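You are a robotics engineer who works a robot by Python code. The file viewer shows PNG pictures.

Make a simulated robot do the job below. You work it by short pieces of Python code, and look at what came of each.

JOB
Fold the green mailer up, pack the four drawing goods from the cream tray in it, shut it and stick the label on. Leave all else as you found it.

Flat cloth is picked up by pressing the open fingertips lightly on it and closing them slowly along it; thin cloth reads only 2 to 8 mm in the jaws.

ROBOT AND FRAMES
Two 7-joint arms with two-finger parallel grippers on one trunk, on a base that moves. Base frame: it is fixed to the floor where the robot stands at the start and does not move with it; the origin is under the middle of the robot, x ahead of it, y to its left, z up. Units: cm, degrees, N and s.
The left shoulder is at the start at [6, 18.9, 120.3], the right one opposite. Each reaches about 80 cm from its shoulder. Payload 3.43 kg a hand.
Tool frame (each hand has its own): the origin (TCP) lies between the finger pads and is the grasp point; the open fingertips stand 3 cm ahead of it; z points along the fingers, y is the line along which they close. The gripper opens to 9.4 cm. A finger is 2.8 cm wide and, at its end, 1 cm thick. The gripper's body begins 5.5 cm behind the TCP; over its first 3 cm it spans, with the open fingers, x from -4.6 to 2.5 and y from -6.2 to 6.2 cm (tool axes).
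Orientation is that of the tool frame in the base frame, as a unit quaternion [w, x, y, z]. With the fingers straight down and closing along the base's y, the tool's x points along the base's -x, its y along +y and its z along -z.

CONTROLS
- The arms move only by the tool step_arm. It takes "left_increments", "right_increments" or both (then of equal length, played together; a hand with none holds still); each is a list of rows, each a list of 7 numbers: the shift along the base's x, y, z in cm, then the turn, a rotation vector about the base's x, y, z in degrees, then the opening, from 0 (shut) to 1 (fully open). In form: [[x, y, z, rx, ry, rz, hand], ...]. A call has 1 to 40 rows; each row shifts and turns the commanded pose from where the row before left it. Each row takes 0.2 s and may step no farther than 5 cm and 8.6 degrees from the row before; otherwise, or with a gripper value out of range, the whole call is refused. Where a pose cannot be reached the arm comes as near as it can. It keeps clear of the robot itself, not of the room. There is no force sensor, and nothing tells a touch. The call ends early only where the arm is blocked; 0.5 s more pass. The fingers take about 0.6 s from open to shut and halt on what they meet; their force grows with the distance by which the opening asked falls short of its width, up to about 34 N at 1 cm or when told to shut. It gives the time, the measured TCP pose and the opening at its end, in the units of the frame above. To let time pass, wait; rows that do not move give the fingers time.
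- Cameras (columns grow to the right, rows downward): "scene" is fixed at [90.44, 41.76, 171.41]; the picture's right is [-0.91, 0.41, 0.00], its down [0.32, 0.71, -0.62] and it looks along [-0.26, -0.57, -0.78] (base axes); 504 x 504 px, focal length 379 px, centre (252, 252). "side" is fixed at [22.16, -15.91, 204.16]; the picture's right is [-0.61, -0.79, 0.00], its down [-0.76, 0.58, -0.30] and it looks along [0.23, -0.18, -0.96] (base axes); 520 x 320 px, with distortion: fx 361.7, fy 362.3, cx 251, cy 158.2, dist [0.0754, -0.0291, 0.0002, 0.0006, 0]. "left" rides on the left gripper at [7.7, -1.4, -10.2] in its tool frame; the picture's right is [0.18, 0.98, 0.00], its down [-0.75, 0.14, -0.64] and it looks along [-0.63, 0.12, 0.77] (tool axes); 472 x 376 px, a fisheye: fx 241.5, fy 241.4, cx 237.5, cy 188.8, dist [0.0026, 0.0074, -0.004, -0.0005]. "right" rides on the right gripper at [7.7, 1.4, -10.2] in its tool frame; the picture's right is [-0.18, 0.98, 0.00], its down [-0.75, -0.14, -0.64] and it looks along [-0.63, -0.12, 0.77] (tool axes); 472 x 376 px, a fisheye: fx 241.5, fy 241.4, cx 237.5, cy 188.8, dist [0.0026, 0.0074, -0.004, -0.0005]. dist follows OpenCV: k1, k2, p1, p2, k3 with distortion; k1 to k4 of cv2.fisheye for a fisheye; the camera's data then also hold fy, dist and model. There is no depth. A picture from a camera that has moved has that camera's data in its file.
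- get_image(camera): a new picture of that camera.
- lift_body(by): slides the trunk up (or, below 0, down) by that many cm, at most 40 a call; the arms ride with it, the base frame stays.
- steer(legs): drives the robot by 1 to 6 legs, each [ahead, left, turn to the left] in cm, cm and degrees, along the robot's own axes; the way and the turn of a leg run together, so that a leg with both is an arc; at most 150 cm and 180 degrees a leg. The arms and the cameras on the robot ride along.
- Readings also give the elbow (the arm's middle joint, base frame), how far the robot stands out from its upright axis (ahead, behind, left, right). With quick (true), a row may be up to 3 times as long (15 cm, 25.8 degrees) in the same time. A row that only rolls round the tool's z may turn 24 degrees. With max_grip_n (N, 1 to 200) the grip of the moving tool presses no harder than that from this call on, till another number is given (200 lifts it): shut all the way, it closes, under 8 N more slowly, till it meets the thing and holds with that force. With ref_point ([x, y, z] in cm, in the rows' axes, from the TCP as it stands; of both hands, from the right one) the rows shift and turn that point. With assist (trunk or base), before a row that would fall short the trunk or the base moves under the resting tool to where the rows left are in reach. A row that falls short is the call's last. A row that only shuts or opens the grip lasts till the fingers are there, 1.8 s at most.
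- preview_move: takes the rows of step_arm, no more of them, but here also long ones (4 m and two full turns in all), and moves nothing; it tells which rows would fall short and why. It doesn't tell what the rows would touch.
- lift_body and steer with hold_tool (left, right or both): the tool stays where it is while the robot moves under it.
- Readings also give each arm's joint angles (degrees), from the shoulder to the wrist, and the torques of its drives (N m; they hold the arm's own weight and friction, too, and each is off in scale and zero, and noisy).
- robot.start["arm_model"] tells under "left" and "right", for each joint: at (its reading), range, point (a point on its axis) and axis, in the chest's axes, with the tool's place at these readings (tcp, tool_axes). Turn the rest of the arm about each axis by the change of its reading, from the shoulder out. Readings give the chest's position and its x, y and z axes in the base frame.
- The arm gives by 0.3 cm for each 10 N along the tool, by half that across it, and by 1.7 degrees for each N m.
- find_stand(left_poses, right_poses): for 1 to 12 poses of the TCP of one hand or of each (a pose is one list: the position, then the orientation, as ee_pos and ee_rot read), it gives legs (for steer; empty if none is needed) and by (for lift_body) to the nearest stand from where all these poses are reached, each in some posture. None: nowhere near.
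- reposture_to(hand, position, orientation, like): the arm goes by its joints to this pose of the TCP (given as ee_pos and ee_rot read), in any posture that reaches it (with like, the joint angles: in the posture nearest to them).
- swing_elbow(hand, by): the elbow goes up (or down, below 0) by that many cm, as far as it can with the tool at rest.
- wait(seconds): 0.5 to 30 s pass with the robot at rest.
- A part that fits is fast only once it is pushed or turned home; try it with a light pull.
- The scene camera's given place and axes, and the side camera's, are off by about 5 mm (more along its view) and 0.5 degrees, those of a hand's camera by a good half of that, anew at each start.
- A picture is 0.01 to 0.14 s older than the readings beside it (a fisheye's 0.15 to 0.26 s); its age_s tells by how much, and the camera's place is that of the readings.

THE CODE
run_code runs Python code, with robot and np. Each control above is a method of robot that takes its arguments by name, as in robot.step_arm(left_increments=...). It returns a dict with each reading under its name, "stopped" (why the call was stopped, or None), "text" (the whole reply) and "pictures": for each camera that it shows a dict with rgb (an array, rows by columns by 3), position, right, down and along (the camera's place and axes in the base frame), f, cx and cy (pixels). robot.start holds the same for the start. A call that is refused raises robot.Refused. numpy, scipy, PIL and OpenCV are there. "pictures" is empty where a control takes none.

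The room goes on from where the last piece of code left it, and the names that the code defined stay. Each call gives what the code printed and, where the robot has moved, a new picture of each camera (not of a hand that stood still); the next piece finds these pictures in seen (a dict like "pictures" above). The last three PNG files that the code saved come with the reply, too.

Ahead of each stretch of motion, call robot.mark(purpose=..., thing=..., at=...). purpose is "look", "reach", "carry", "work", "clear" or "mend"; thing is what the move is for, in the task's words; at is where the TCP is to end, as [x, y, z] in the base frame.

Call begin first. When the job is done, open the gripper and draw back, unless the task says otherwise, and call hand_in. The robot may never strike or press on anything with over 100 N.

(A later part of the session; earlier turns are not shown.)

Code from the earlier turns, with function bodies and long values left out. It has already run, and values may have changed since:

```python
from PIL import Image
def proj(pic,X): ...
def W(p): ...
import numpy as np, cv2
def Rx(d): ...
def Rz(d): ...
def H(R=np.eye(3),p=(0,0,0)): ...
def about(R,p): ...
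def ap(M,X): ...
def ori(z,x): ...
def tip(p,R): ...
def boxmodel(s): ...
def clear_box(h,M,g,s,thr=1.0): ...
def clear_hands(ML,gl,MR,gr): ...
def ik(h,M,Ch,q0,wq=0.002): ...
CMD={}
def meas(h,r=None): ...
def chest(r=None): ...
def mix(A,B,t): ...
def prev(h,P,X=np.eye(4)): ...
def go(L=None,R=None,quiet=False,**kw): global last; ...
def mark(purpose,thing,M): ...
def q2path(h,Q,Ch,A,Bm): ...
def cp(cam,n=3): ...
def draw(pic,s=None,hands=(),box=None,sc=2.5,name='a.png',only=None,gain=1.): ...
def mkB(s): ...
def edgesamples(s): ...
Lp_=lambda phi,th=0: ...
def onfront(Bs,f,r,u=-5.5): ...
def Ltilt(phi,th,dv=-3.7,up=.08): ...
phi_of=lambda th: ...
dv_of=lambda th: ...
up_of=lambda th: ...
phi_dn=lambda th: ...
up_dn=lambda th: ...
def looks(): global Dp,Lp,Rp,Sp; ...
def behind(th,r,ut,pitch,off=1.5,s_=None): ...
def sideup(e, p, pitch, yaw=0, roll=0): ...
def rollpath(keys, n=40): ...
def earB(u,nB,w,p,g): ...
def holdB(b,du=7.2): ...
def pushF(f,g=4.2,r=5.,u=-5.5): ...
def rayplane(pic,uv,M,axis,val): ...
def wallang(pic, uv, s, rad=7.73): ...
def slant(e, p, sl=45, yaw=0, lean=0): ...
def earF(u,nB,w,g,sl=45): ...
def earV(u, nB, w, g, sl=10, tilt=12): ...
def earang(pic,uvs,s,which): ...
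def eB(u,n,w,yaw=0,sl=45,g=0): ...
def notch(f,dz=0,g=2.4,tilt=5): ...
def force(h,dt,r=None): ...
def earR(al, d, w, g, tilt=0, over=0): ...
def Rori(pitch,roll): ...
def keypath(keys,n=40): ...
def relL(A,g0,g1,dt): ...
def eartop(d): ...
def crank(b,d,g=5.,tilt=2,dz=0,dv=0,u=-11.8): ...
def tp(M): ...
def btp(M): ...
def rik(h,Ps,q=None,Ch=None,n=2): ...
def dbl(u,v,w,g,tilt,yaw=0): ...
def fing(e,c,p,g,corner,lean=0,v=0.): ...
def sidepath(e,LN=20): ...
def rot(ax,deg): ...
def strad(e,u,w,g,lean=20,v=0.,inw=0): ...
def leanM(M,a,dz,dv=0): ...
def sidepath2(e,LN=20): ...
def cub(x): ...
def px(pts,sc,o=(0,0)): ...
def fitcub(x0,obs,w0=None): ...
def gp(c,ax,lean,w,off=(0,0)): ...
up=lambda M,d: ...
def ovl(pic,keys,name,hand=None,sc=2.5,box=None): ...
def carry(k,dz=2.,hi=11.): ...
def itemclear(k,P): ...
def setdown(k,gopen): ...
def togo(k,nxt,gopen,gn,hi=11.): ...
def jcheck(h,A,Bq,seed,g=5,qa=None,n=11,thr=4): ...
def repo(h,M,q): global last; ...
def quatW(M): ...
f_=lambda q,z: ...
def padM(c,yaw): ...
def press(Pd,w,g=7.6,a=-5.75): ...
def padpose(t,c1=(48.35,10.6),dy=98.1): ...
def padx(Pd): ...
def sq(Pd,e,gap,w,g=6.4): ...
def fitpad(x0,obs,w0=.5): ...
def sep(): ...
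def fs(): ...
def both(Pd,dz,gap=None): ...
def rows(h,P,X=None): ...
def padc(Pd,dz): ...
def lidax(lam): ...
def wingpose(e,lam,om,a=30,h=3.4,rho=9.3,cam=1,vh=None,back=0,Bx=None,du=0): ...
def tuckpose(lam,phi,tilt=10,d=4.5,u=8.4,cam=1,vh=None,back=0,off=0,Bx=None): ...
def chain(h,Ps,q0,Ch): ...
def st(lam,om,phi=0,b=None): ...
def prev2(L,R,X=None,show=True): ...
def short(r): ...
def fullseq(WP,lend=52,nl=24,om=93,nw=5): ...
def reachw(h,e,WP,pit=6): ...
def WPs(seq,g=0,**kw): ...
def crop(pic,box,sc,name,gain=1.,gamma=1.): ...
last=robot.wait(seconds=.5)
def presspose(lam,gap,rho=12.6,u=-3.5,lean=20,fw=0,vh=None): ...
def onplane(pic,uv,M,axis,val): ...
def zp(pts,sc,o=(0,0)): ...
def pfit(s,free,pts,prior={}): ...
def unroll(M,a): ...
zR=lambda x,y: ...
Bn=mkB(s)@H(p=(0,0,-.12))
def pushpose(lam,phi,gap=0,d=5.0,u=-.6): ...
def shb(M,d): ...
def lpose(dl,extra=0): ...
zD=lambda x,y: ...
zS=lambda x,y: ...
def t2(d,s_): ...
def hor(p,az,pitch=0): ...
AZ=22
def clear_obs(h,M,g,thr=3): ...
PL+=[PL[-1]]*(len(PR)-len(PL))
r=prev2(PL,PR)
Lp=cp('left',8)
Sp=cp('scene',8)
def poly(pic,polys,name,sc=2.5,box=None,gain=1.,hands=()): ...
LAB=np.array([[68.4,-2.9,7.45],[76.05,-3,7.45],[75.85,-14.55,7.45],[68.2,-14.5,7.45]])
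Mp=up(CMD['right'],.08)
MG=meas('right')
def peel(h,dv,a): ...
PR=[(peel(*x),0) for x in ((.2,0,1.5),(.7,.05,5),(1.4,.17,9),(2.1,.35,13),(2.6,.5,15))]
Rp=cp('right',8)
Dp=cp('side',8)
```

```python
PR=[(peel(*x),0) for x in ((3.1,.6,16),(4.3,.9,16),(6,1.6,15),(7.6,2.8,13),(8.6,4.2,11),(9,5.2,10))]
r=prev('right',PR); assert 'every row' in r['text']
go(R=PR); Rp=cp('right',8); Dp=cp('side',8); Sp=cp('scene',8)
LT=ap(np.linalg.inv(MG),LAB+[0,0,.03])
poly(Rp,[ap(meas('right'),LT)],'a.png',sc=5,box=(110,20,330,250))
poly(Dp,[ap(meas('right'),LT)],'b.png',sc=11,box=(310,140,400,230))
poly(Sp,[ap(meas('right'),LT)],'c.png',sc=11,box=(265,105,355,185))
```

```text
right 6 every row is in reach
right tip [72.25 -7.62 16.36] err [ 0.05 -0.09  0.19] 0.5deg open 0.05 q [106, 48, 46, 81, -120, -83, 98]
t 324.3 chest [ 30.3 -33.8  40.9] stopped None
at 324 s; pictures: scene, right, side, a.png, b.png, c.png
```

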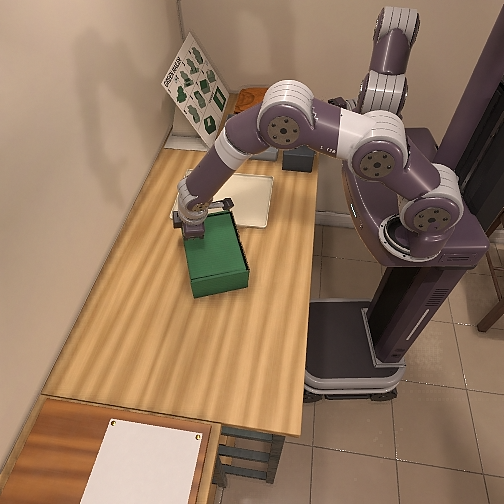

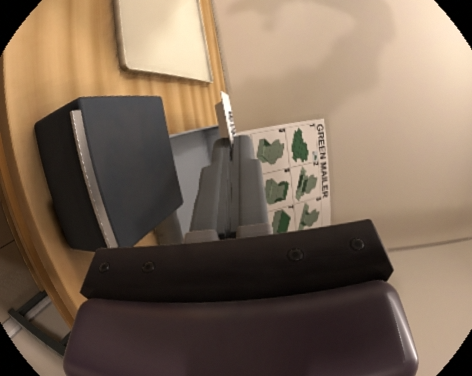

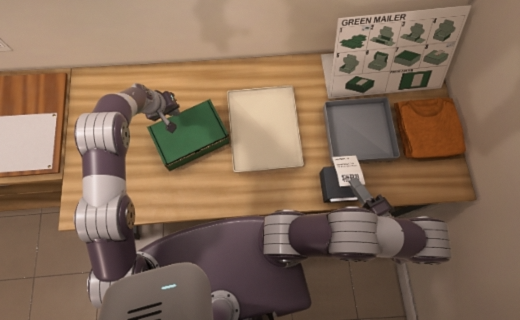

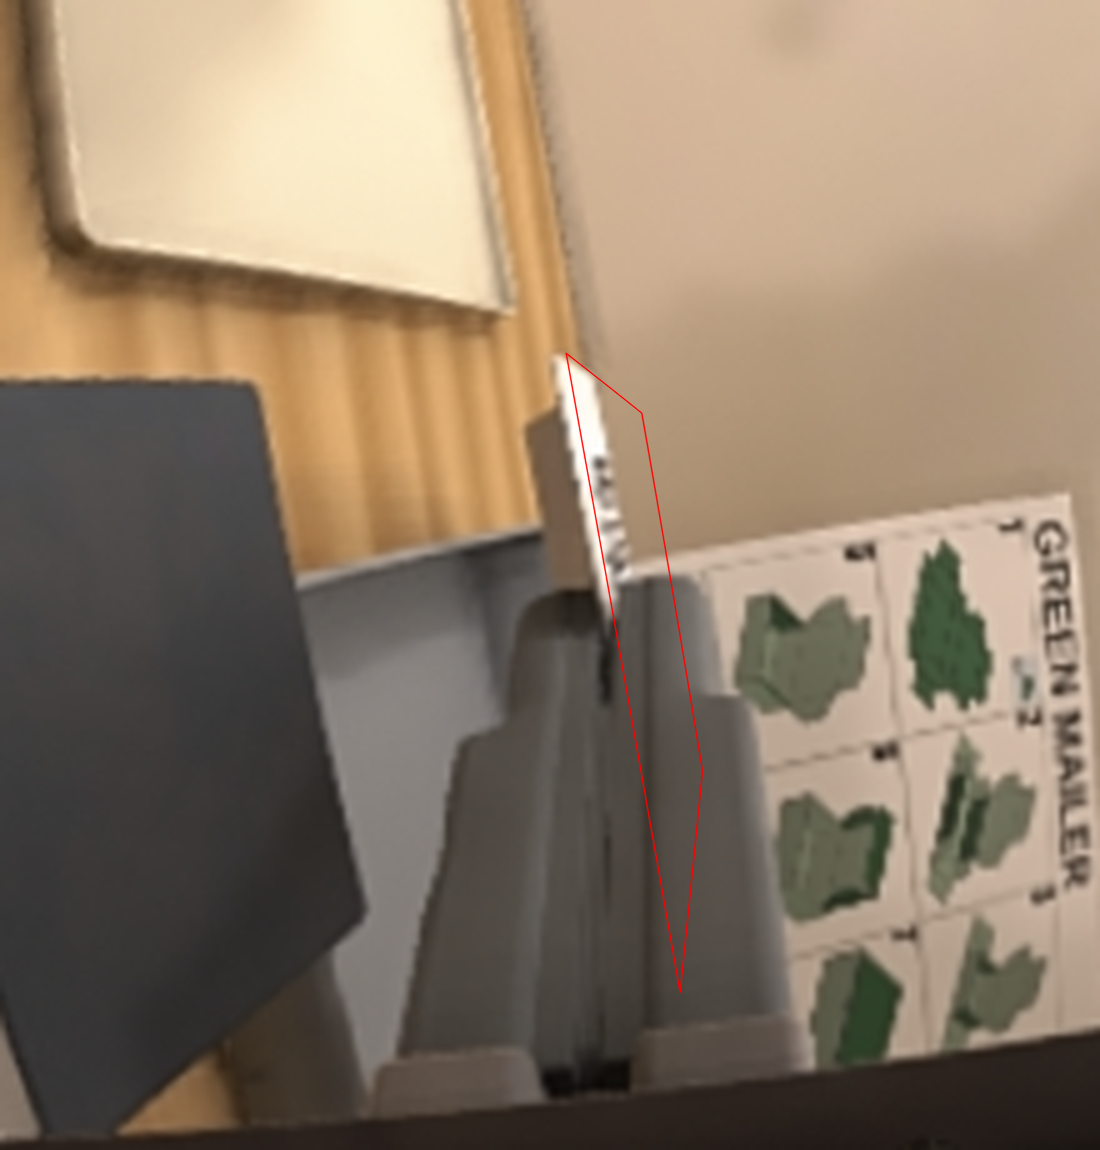

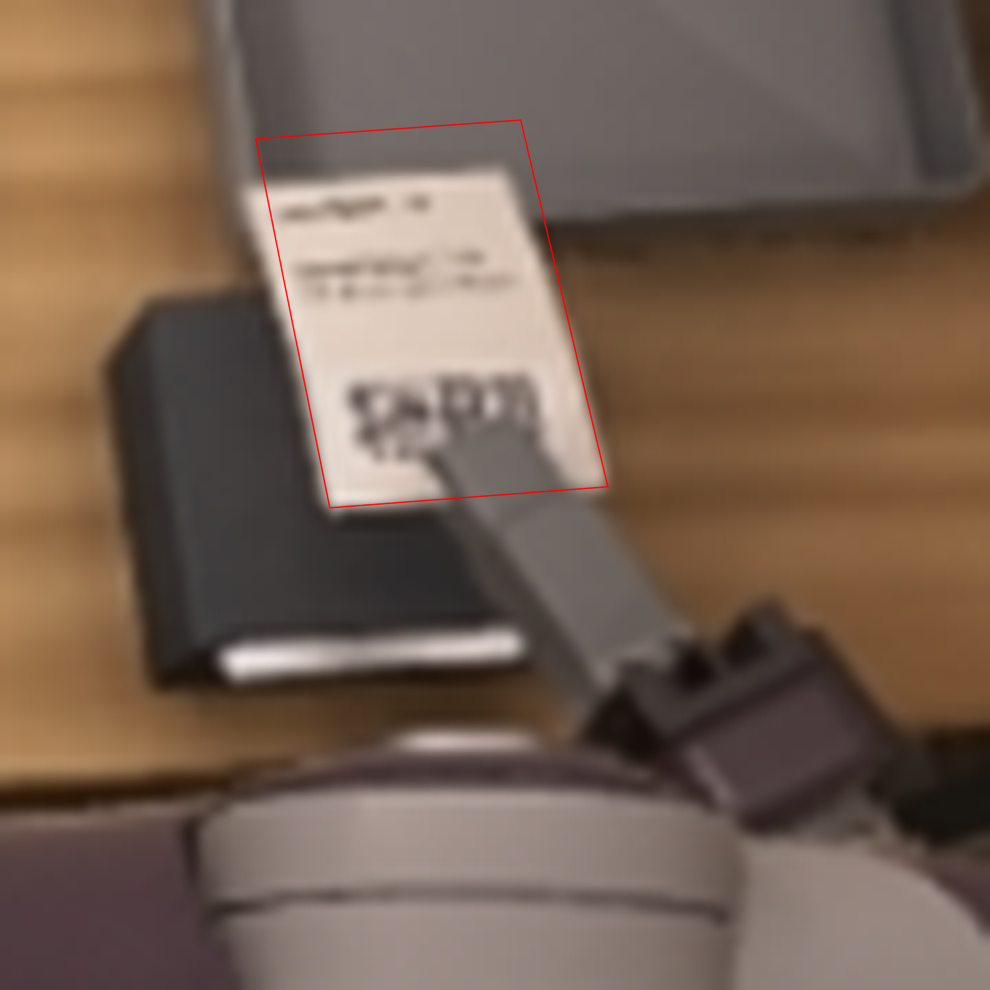

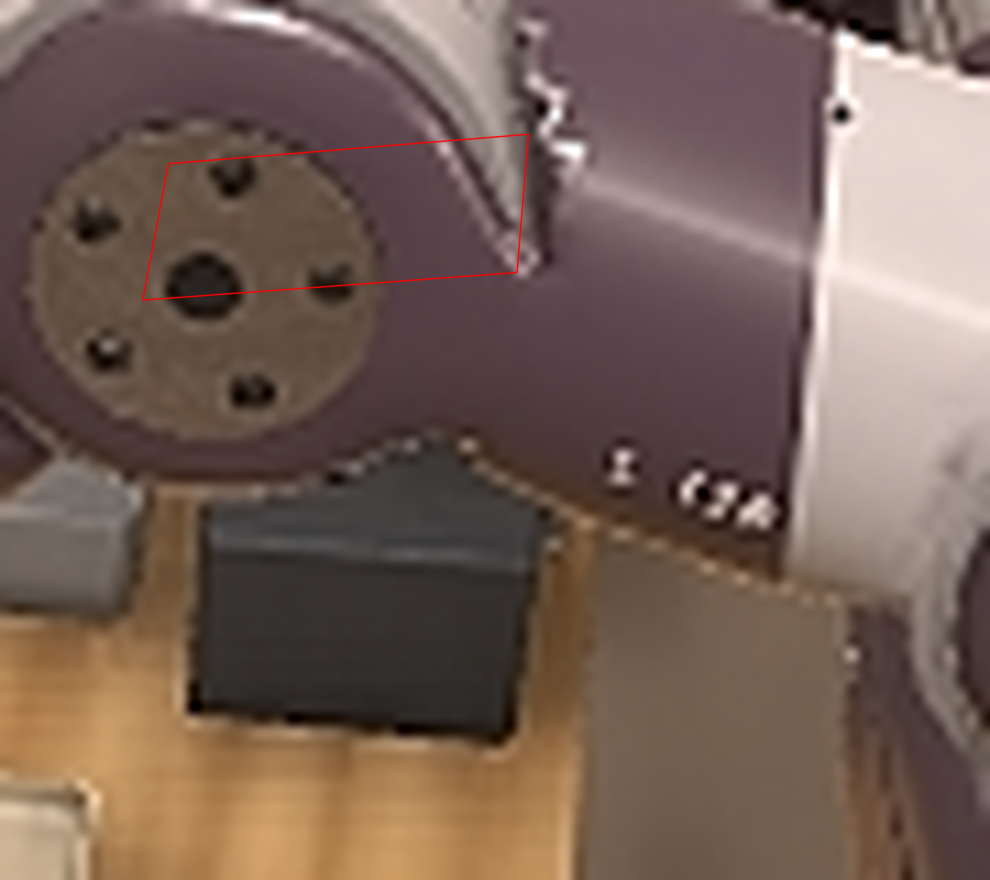

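```python
LF=H(Rz(-.95),(72.03,-14.52,tp(MG)[2])); XL=np.linalg.inv(LF)@MG
def lay(w,pitch=0,du=0,dv=0,yaw=0): return Bn@H(Rz(yaw),(du,-5.73+dv,w))@about(Rx(-pitch),(0,1.6,0))@XL
def labpts(M,droop=2.3):
    y=np.linspace(0,11.6,7); z=-droop*np.clip((y-1.8)/9.8,0,1)**1.6
    return ap(M@np.linalg.inv(XL),np.array([[x,a,b] for x in (-3.8,3.8) for a,b in zip(y,z)]))
B_=lay(12.0,0); A_=CMD['right']
qa=ik('right',A_,chest(),np.array(last['right_joint angles']))[0]; qb=ik('right',B_,chest(),np.array([-14,50,64,78,-21,-95,88.]))[0]; print(qa.round(),qb.round())
N=24; ts=np.linspace(0,1,N+1); te=.55*(3*ts**2-2*ts**3)+.45*ts
Pm=q2path('right',[qa+(qb-qa)*t for t in te],chest(),A_,B_)
for t,M in zip(ts,Pm):
    lp=labpts(M); dL=min(np.linalg.norm(lp-p_,axis=1).min() for p_ in ap(meas('left'),np.array([[0,0,z] for z in (3,1,-2)])))
    print(round(t,2),tp(M),M[:3,2].round(1),'lab far',lp[[6,13]].mean(0).round(1),'dL',round(dL,1),clear_obs('right',M,0),sorted(clear_box('right',M,0,st(0,91,90),2.5),key=lambda c:c[2])[:1],clear_hands(meas('left'),0,M,0))
PR=[(M,0) for M in Pm[1:]]; r=prev('right',PR)
```

```text
[ 106.   48.   46.   80. -120.  -83.   98.] [ -13.   55.   65.   73.  -23. -102.   85.]
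0.0 [72.2  -7.52 16.2 ] [-0.4  0.9 -0.2] lab far [72.2  1.9 12.2] dL 53.2 {} [] 51.8
0.04 [71.92 -6.08 16.28] [-0.4  0.9 -0.1] lab far [71.8  3.4 12.4] dL 52.3 {} [] 51.1
0.08 [71.47 -4.31 16.37] [-0.4  0.9 -0.1] lab far [71.2  5.2 12.6] dL 51.1 {} [] 50.1
0.12 [70.82 -2.27 16.47] [-0.4  0.9 -0.1] lab far [70.4  7.3 12.9] dL 49.8 {} [] 49.0
0.17 [ 6.993e+01 -2.000e-02  1.656e+01] [-0.4  0.9 -0.1] lab far [69.4  9.6 13.1] dL 48.1 {} [] 47.6
0.21 [68.75  2.36 16.64] [-0.4  0.9 -0.1] lab far [68.  12.  13.4] dL 46.3 {} [] 46.0
0.25 [67.25  4.82 16.68] [-0.5  0.9 -0.1] lab far [66.3 14.5 13.6] dL 44.2 {} [] 44.3
0.29 [65.44  7.26 16.7 ] [-0.5  0.9 -0. ] lab far [64.2 17.  13.8] dL 41.8 {'disp': ('body', np.float64(2.9)), 'bin': ('body', np.float64(2.6))} [] 42.3
0.33 [63.29  9.61 16.66] [-0.5  0.9 -0. ] lab far [61.9 19.4 13.9] dL 39.3 {'disp': ('body', np.float64(2.8)), 'bin': ('body', np.float64(1.5))} [] 40.1
0.38 [60.84 11.8  16.58] [-0.5  0.9 -0. ] lab far [59.2 21.6 13.9] dL 36.6 {'disp': ('body', np.float64(2.7)), 'bin': ('body', np.float64(1.3))} [] 37.8
0.42 [58.11 13.76 16.43] [-0.5  0.9  0. ] lab far [56.3 23.5 13.9] dL 33.7 {'bin': ('body', np.float64(1.0))} [] 34.9
0.46 [55.15 15.44 16.24] [-0.5  0.8  0. ] lab far [53.1 25.2 13.7] dL 30.7 {'bin': ('body', np.float64(2.1))} [] 31.8
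0.5 [52.02 16.78 15.98] [-0.6  0.8  0. ] lab far [49.7 26.5 13.6] dL 27.6 {'bin': ('wrist', np.float64(2.2))} [] 28.7
0.54 [48.79 17.76 15.68] [-0.6  0.8  0. ] lab far [46.3 27.4 13.3] dL 24.4 {'disp': ('wrist', np.float64(2.8)), 'bin': ('wrist', np.float64(2.4))} [] 25.6
0.58 [45.53 18.38 15.33] [-0.6  0.8  0. ] lab far [42.9 28.  13. ] dL 21.2 {'disp': ('wrist', np.float64(2.8))} [] 22.5
0.62 [42.3  18.64 14.95] [-0.6  0.8  0. ] lab far [39.5 28.2 12.6] dL 18.0 {} [] 19.6
0.67 [39.19 18.56 14.55] [-0.6  0.8  0. ] lab far [36.2 28.1 12.2] dL 14.8 {} [] 16.9
0.71 [36.25 18.2  14.15] [-0.6  0.8  0. ] lab far [33.1 27.7 11.8] dL 11.8 {} [] 14.6
0.75 [33.53 17.59 13.75] [-0.6  0.8  0. ] lab far [30.2 27.  11.4] dL 8.9 {} [] 12.7
0.79 [31.06 16.8  13.36] [-0.7  0.8  0. ] lab far [27.7 26.2 11. ] dL 6.3 {} [] 10.7
0.83 [28.88 15.89 13.01] [-0.7  0.7  0. ] lab far [25.4 25.2 10.7] dL 4.2 {} [('body', 'front', 2.0)] 9.2
0.88 [26.99 14.94 12.69] [-0.7  0.7  0. ] lab far [23.4 24.2 10.4] dL 2.8 {} [('body', 'front', 2.1)] 8.4
0.92 [25.4  14.   12.41] [-0.7  0.7  0. ] lab far [21.7 23.3 10.1] dL 2.8 {} [('motor', 'front', 2.1)] 8.0
0.96 [24.12 13.13 12.18] [-0.7  0.7  0. ] lab far [20.3 22.4  9.9] dL 3.7 {} [('motor', 'front', 2.2)] 7.8
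1.0 [23.12 12.39 12.  ] [-0.7  0.7 -0. ] lab far [19.3 21.6  9.7] dL 4.8 {} [('motor', 'front', 2.3)] 7.8
right 24 every row is in reach
at 324 s; pictures: scene, side
```

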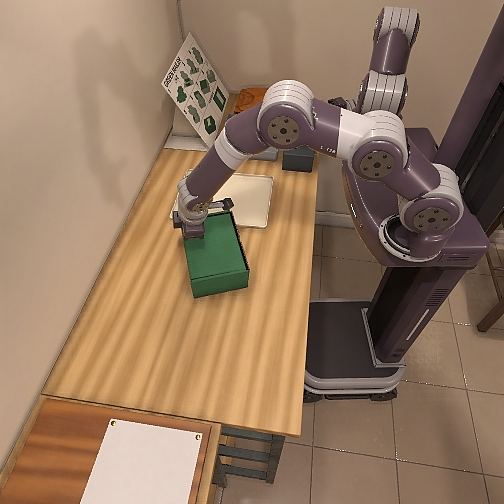

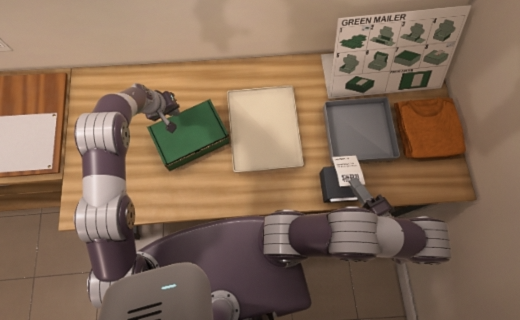

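```python
lift=np.interp(ts,[0,.25,.55,.8,1],[0,1.8,1.8,.4,0]); dv=np.interp(ts,[0,.4,.8,1],[0,-1.5,-2,0])
PR=[(H(p=(0,y_,z_))@M,0) for M,z_,y_ in zip(Pm,lift,dv)][1:]
RL=ori(np.array([np.sin(np.radians(20)),0,-np.cos(np.radians(20))]),np.array([0,-1.,0]))
def dab(u,v,w): return Bn@tip(np.array([u+.94,v,w+.34]),RL)
Lh=dab(0,4.0,14.2)
PL=[(CMD['left'],0)]*(len(PR)-8)+[(mix(CMD['left'],Lh,e),0) for e in (.05,.18,.38,.6,.8,.94,1,1)]
r=prev2(PL,PR); assert 'every row' in r['text']
go(L=PL,R=PR); Rp=cp('right',8); Lp=cp('left',8); Dp=cp('side',8); Sp=cp('scene',8)
print(btp(meas('right')),btp(CMD['right']),btp(meas('left')))
def labpoly(M,droop=2.3): 
    p=labpts(M,droop); return np.r_[p[:7],p[:6:-1]]
lidp=boxmodel(st(0,91,90))['lid'][1]; tgt=ap(Bn,np.array([[x,y,8.0] for x,y in ((-3.8,-5.73),(3.8,-5.73),(3.8,5.87),(-3.8,5.87))]))
poly(Lp,[labpoly(meas('right')),lidp],'a.png',sc=3,box=(60,0,472,280))
poly(Dp,[labpoly(meas('right')),lidp],'b.png',sc=10,box=(135,85,240,180))
poly(Rp,[labpoly(meas('right')),lidp],'c.png',sc=4,box=(100,0,330,250))
```

```text
left hand would fall short: row 21 (row 21: joint 7 at its end (1 is at the shoulder); short by 0.4 cm and 1.0 degrees; another posture of the arm reaches the last pose; with assist the robot looks for a place from which the rows are in reach)
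Traceback (most recent call last):
  File "code221", line 7, in <module>
    r=prev2(PL,PR); assert 'every row' in r['text']
                           ^^^^^^^^^^^^^^^^^^^^^^^^
AssertionError
at 324 s; pictures: scene, side
```

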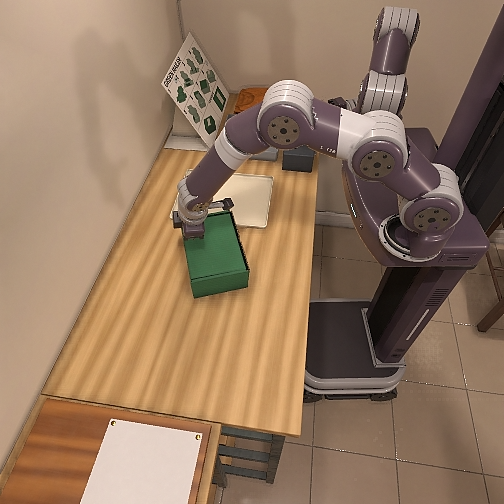

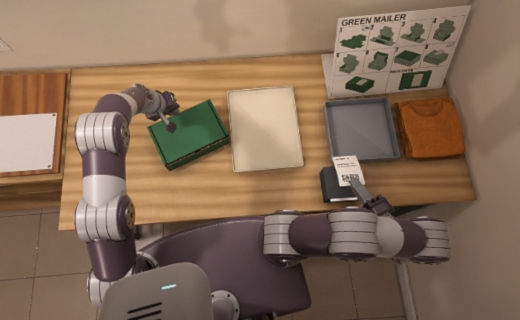

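```python
def setL(lean,yaw):
    global RL,cL
    RL=Rz(yaw)[:3,:3]@ori(np.array([np.sin(np.radians(lean)),0,-np.cos(np.radians(lean))]),np.array([0,-1.,0]))
    cL=min((RL@[0,b,0] for b in (-1,1)),key=lambda c:c[2])
def dab(u,v,w): return Bn@tip(np.array([u,v,w])-cL,RL)
for lean,yaw in ((20,0),(22,12),(22,-12),(22,22),(22,-22)):
    setL(lean,yaw); print(lean,yaw,[ik('left',dab(0,v_,w_),chest(),np.array(last['left_joint angles']))[0].round().tolist() for v_,w_ in ((4,14),(4,8),(-4.5,8))])
```

```text
20 0 [[-11.0, 63.0, -12.0, 93.0, -141.0, -33.0, 171.0], [-12.0, 71.0, -11.0, 87.0, -141.0, -30.0, 171.0], [-17.0, 45.0, 26.0, 87.0, -123.0, -21.0, 157.0]]
22 12 [[-12.0, 61.0, -12.0, 99.0, -130.0, -25.0, 171.0], [-12.0, 69.0, -11.0, 93.0, -129.0, -23.0, 171.0], [-18.0, 37.0, 39.0, 82.0, -111.0, -17.0, 156.0]]
22 -12 [[-11.0, 55.0, 8.0, 74.0, -147.0, -42.0, 167.0], [-11.0, 63.0, 9.0, 70.0, -144.0, -39.0, 163.0], [-15.0, 47.0, 24.0, 85.0, -127.0, -27.0, 148.0]]
22 22 [[-13.0, 60.0, -12.0, 103.0, -120.0, -19.0, 171.0], [-13.0, 69.0, -12.0, 97.0, -120.0, -17.0, 171.0], [-19.0, 32.0, 47.0, 78.0, -107.0, -13.0, 163.0]]
22 -22 [[-10.0, 58.0, 7.0, 70.0, -150.0, -48.0, 160.0], [-10.0, 66.0, 8.0, 66.0, -148.0, -45.0, 157.0], [-15.0, 51.0, 20.0, 84.0, -134.0, -32.0, 145.0]]
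at 324 s; pictures: none, as the robot has not moved
```

```python
setL(22,-14); Lh=dab(0,4.0,14.0)
PL=[(CMD['left'],0)]*(len(PR)-8)+[(mix(CMD['left'],Lh,e),0) for e in (.05,.18,.38,.6,.8,.94,1,1)]
r=prev2(PL,PR); assert 'every row' in r['text']
print('hands',clear_hands(Lh,0,PR[-1][0],0),clear_hands(dab(0,4,8),0,lay(9.5),0),clear_hands(dab(0,0,8),0,lay(9.5),0))
go(L=PL,R=PR); Rp=cp('right',8); Lp=cp('left',8); Dp=cp('side',8); Sp=cp('scene',8)
print(btp(meas('right')),btp(CMD['right']),btp(meas('left')))
def labpoly(M,droop=2.3): 
    p=labpts(M,droop); return np.r_[p[:7],p[:6:-1]]
lidp=boxmodel(st(0,91,90))['lid'][1]; tgt=ap(Bn,np.array([[x,y,8.0] for x,y in ((-3.8,-5.73),(3.8,-5.73),(3.8,5.87),(-3.8,5.87))]))
poly(Lp,[labpoly(meas('right')),lidp],'a.png',sc=3,box=(60,0,472,280))
poly(Dp,[labpoly(meas('right')),lidp],'b.png',sc=10,box=(135,85,240,180))
poly(Rp,[labpoly(meas('right')),lidp],'c.png',sc=4,box=(100,0,330,250))
```

```text
every row is in reach
hands 6.0 5.8 1.8
left tip [20.86 19.84 13.85] err [-0.02 -0.16 -0.52] 0.4deg open 0.0 q [-11, 55, 9, 76, -147, -42, 164]
right tip [23.16 12.12 12.11] err [ 0.03 -0.28  0.12] 0.4deg open 0.05 q [-14, 60, 56, 82, -23, -106, 83]
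t 330.1 chest [ 30.2 -33.6  41.1] stopped None
[ 0.08 -4.37 12.11] [ 0.14 -4.11 12.  ] [ 0.82  3.65 13.85]
at 330 s; pictures: scene, right, left, side, a.png, b.png, c.png
```

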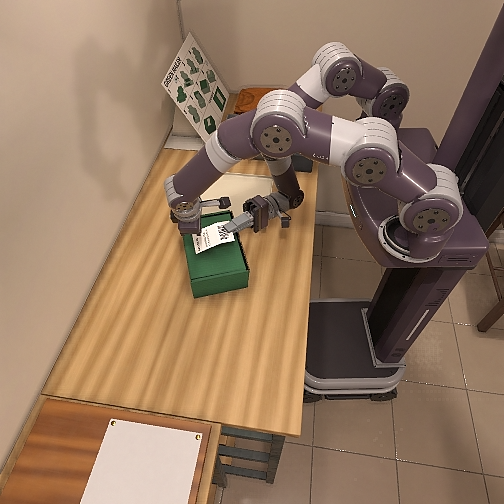

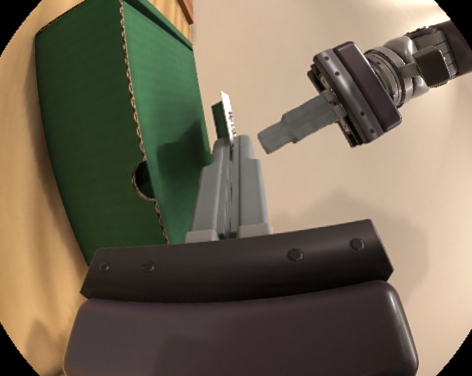

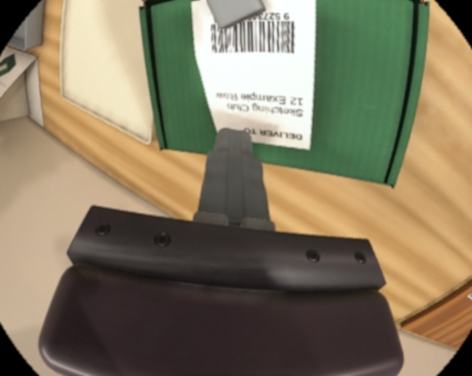

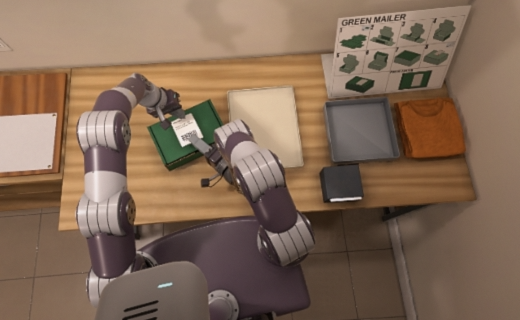

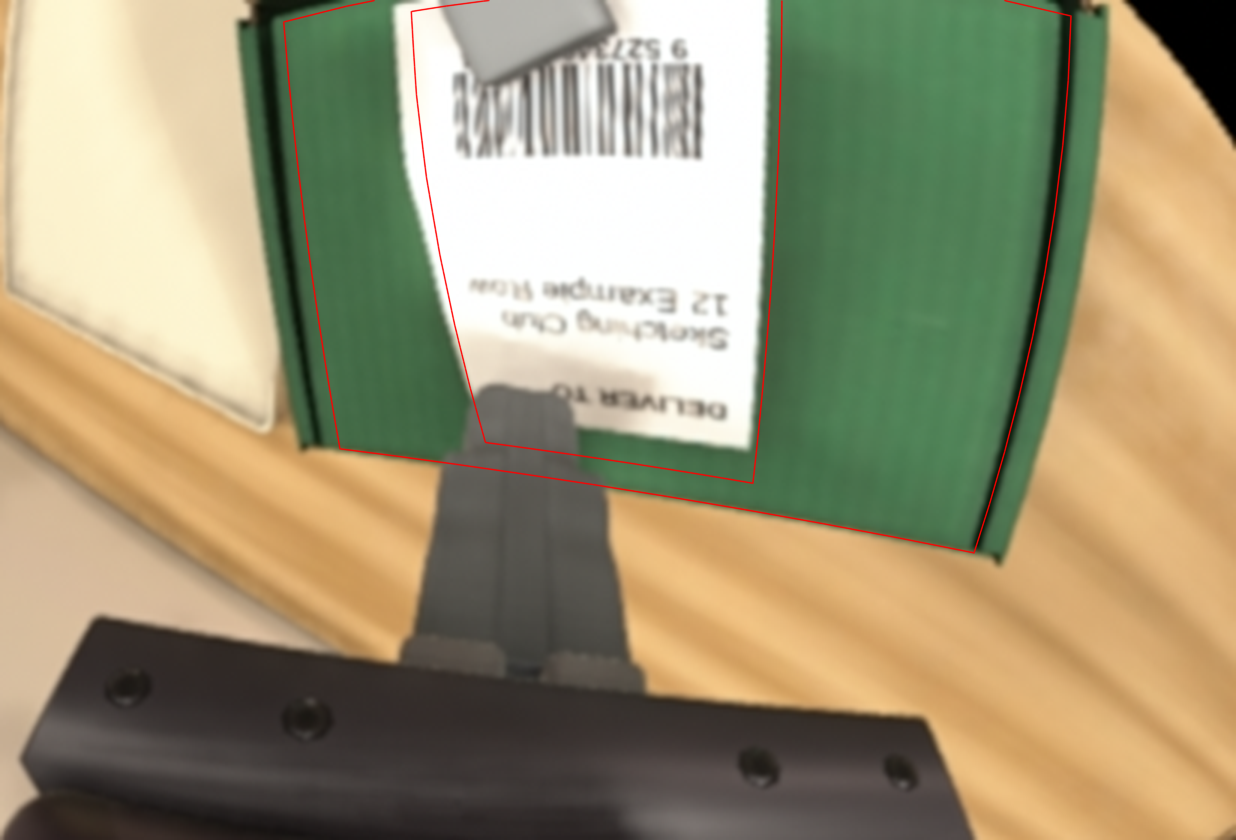

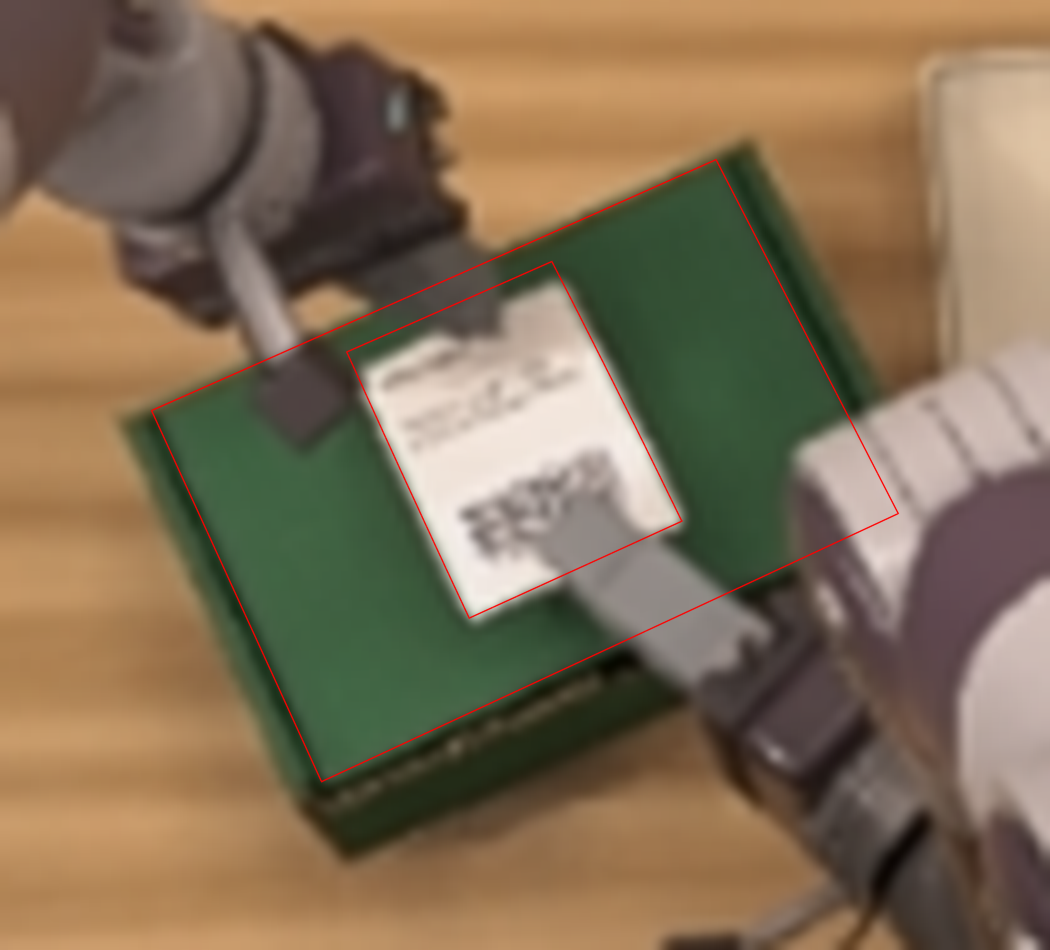

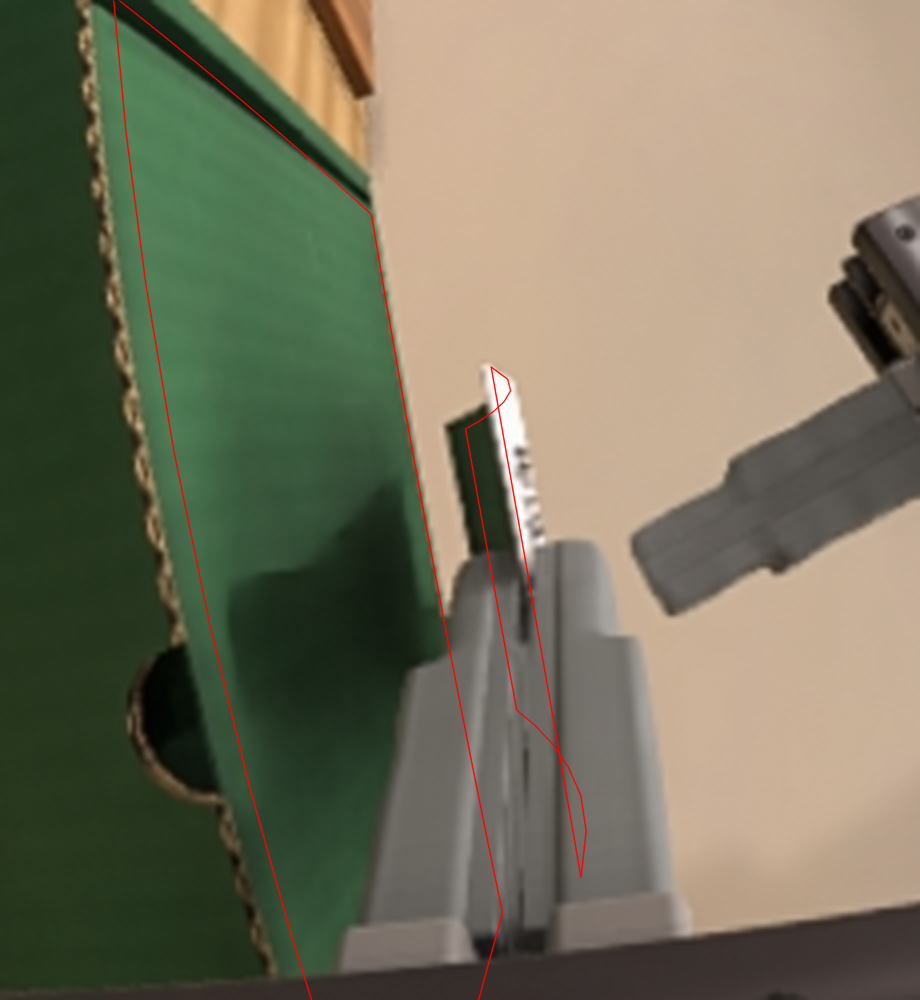

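```python
sq_=[(11.7,0,.3),(11.2,.5,.55),(10.8,1.5,.62),(10.3,2.5,.5),(9.8,3.5,.36),(9.45,4,.28),(9.35,4,.26)]
PR=[(lay(w_,p_,du=-.06,dv=d_),0) for w_,p_,d_ in sq_]
PL=[(dab(0,4.3,w_),0) for w_ in (14,13.8,13.3,12.4,11.4,10.5,10)]
print(sorted(clear_box('right',PR[-1][0],0,st(0,91,90),2),key=lambda c:c[2])[:4])
r=prev2(PL,PR); assert 'every row' in r['text']
go(L=PL,R=PR); Rp=cp('right',8); Lp=cp('left',8); Dp=cp('side',8); Sp=cp('scene',8)
print(btp(meas('right')),btp(CMD['right']),btp(meas('left')),btp(CMD['left']))
poly(Lp,[tgt,lidp],'a.png',sc=3,box=(60,0,472,280))
poly(Dp,[tgt,lidp],'b.png',sc=10,box=(135,85,240,180))
poly(Rp,[tgt,lidp],'c.png',sc=5,box=(150,0,330,200))
```

```text
[('F-', 'lid', 0.2), ('F-', 'tuck', 0.3), ('F-', 'front', 0.4), ('f-', 'lid', 0.4)]
every row is in reach
left tip [20.72 19.94  9.97] err [-0.05 -0.34 -0.4 ] 0.4deg open 0.0 q [-11, 60, 10, 72, -145, -39, 162]
right tip [23.07 12.61  9.47] err [ 0.08 -0.01  0.14] 0.6deg open 0.05 q [-14, 62, 54, 80, -22, -102, 85]
t 331.9 chest [ 30.2 -33.6  41.1] stopped None
[ 0.18 -3.88  9.47] [ 0.08 -3.85  9.35] [0.72 3.79 9.97] [ 0.9   4.08 10.37]
at 332 s; pictures: scene, right, left, side, a.png, b.png, c.png
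```

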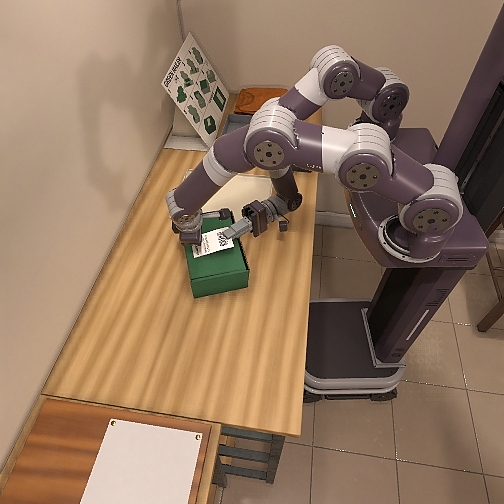

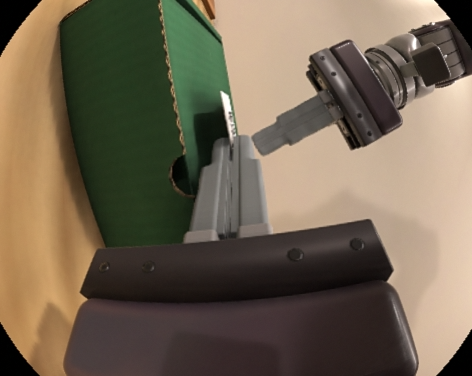

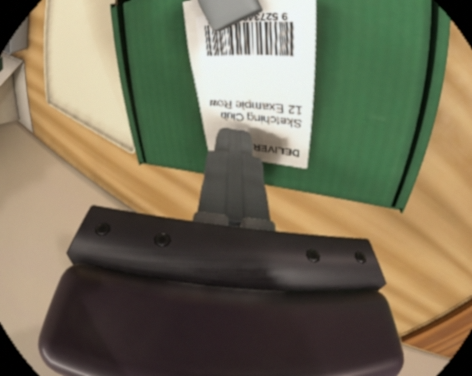

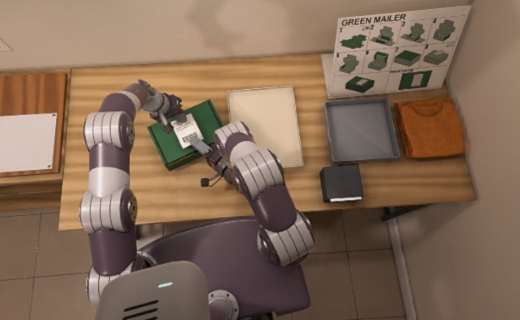

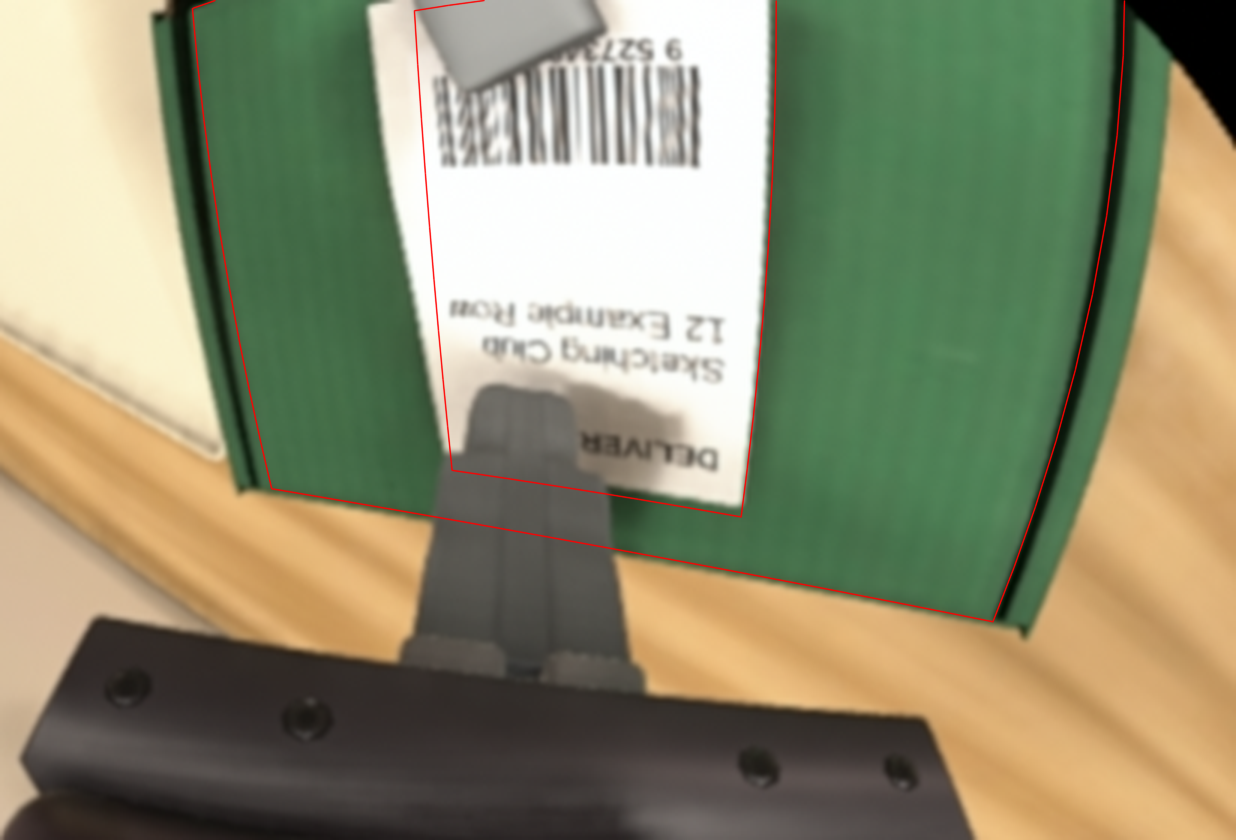

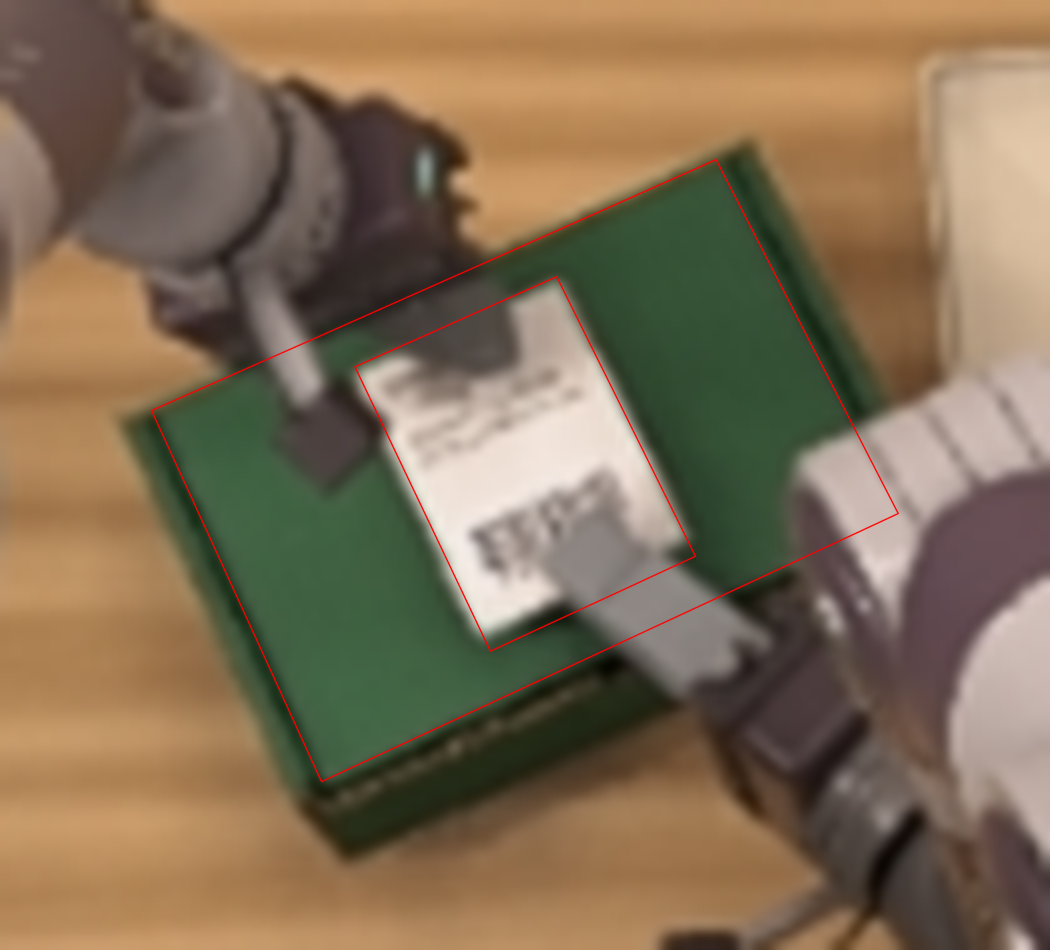

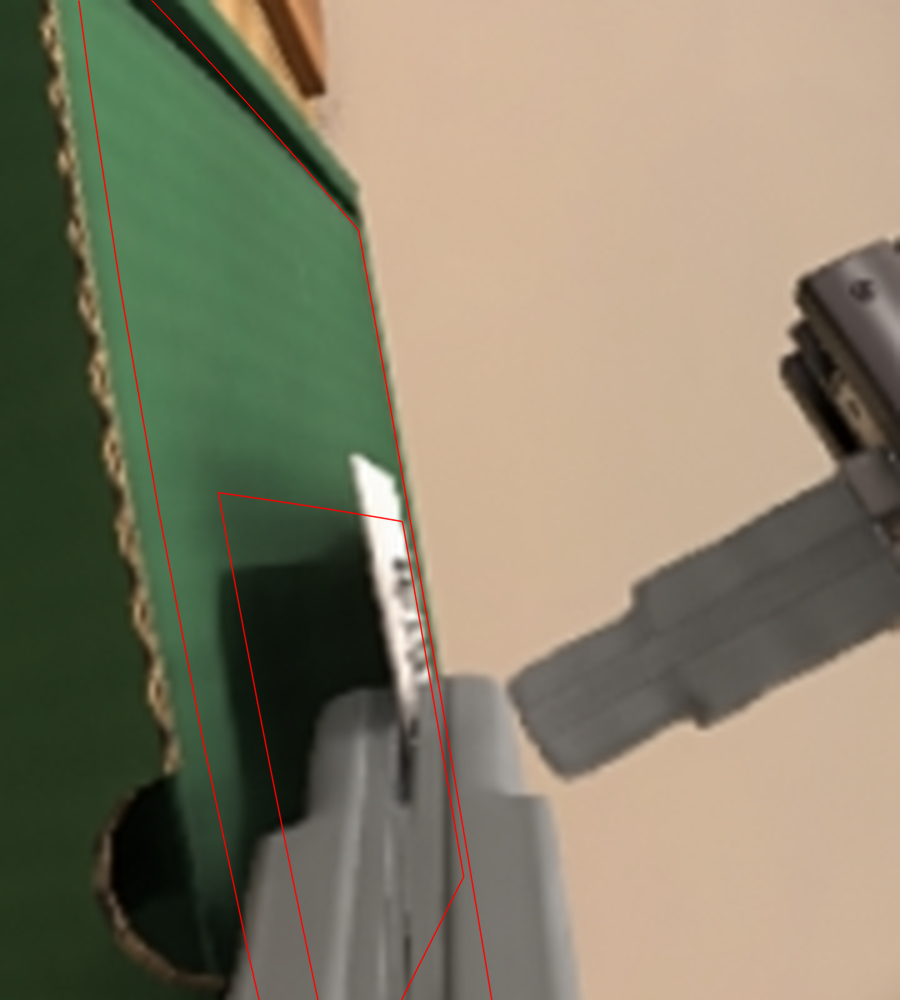

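```python
tqL=np.array(last['left_joint torques']); tqR=np.array(last['right_joint torques'])
mark('work','label',dab(0,4.3,7.7))
PL=[(dab(0,4.3,w_),0) for w_ in (9.5,8.8,8.3,7.95,7.7,7.7)]
go(L=PL); fs(); Lp=cp('left',8); Rp=cp('right',4)
print(btp(meas('left')),btp(CMD['left']))
poly(Lp,[tgt,lidp],'a.png',sc=3,box=(60,0,472,280))
poly(Rp,[tgt,lidp],'c.png',sc=5,box=(150,0,330,200))
```

```text
left tip [20.79 20.03  8.34] err [ 0.01 -0.26  0.26] 0.4deg open 0.0 q [-11, 63, 10, 70, -144, -38, 161]
t 333.1 chest [ 30.2 -33.6  41.1] stopped None
sep 7.8 F [ -0.3   5.2 -17.4] [ 0.9 -2.9  0.9]
[0.81 3.85 8.34] [0.9  4.08 8.07]
at 333 s; pictures: scene, left, side, a.png, c.png
```

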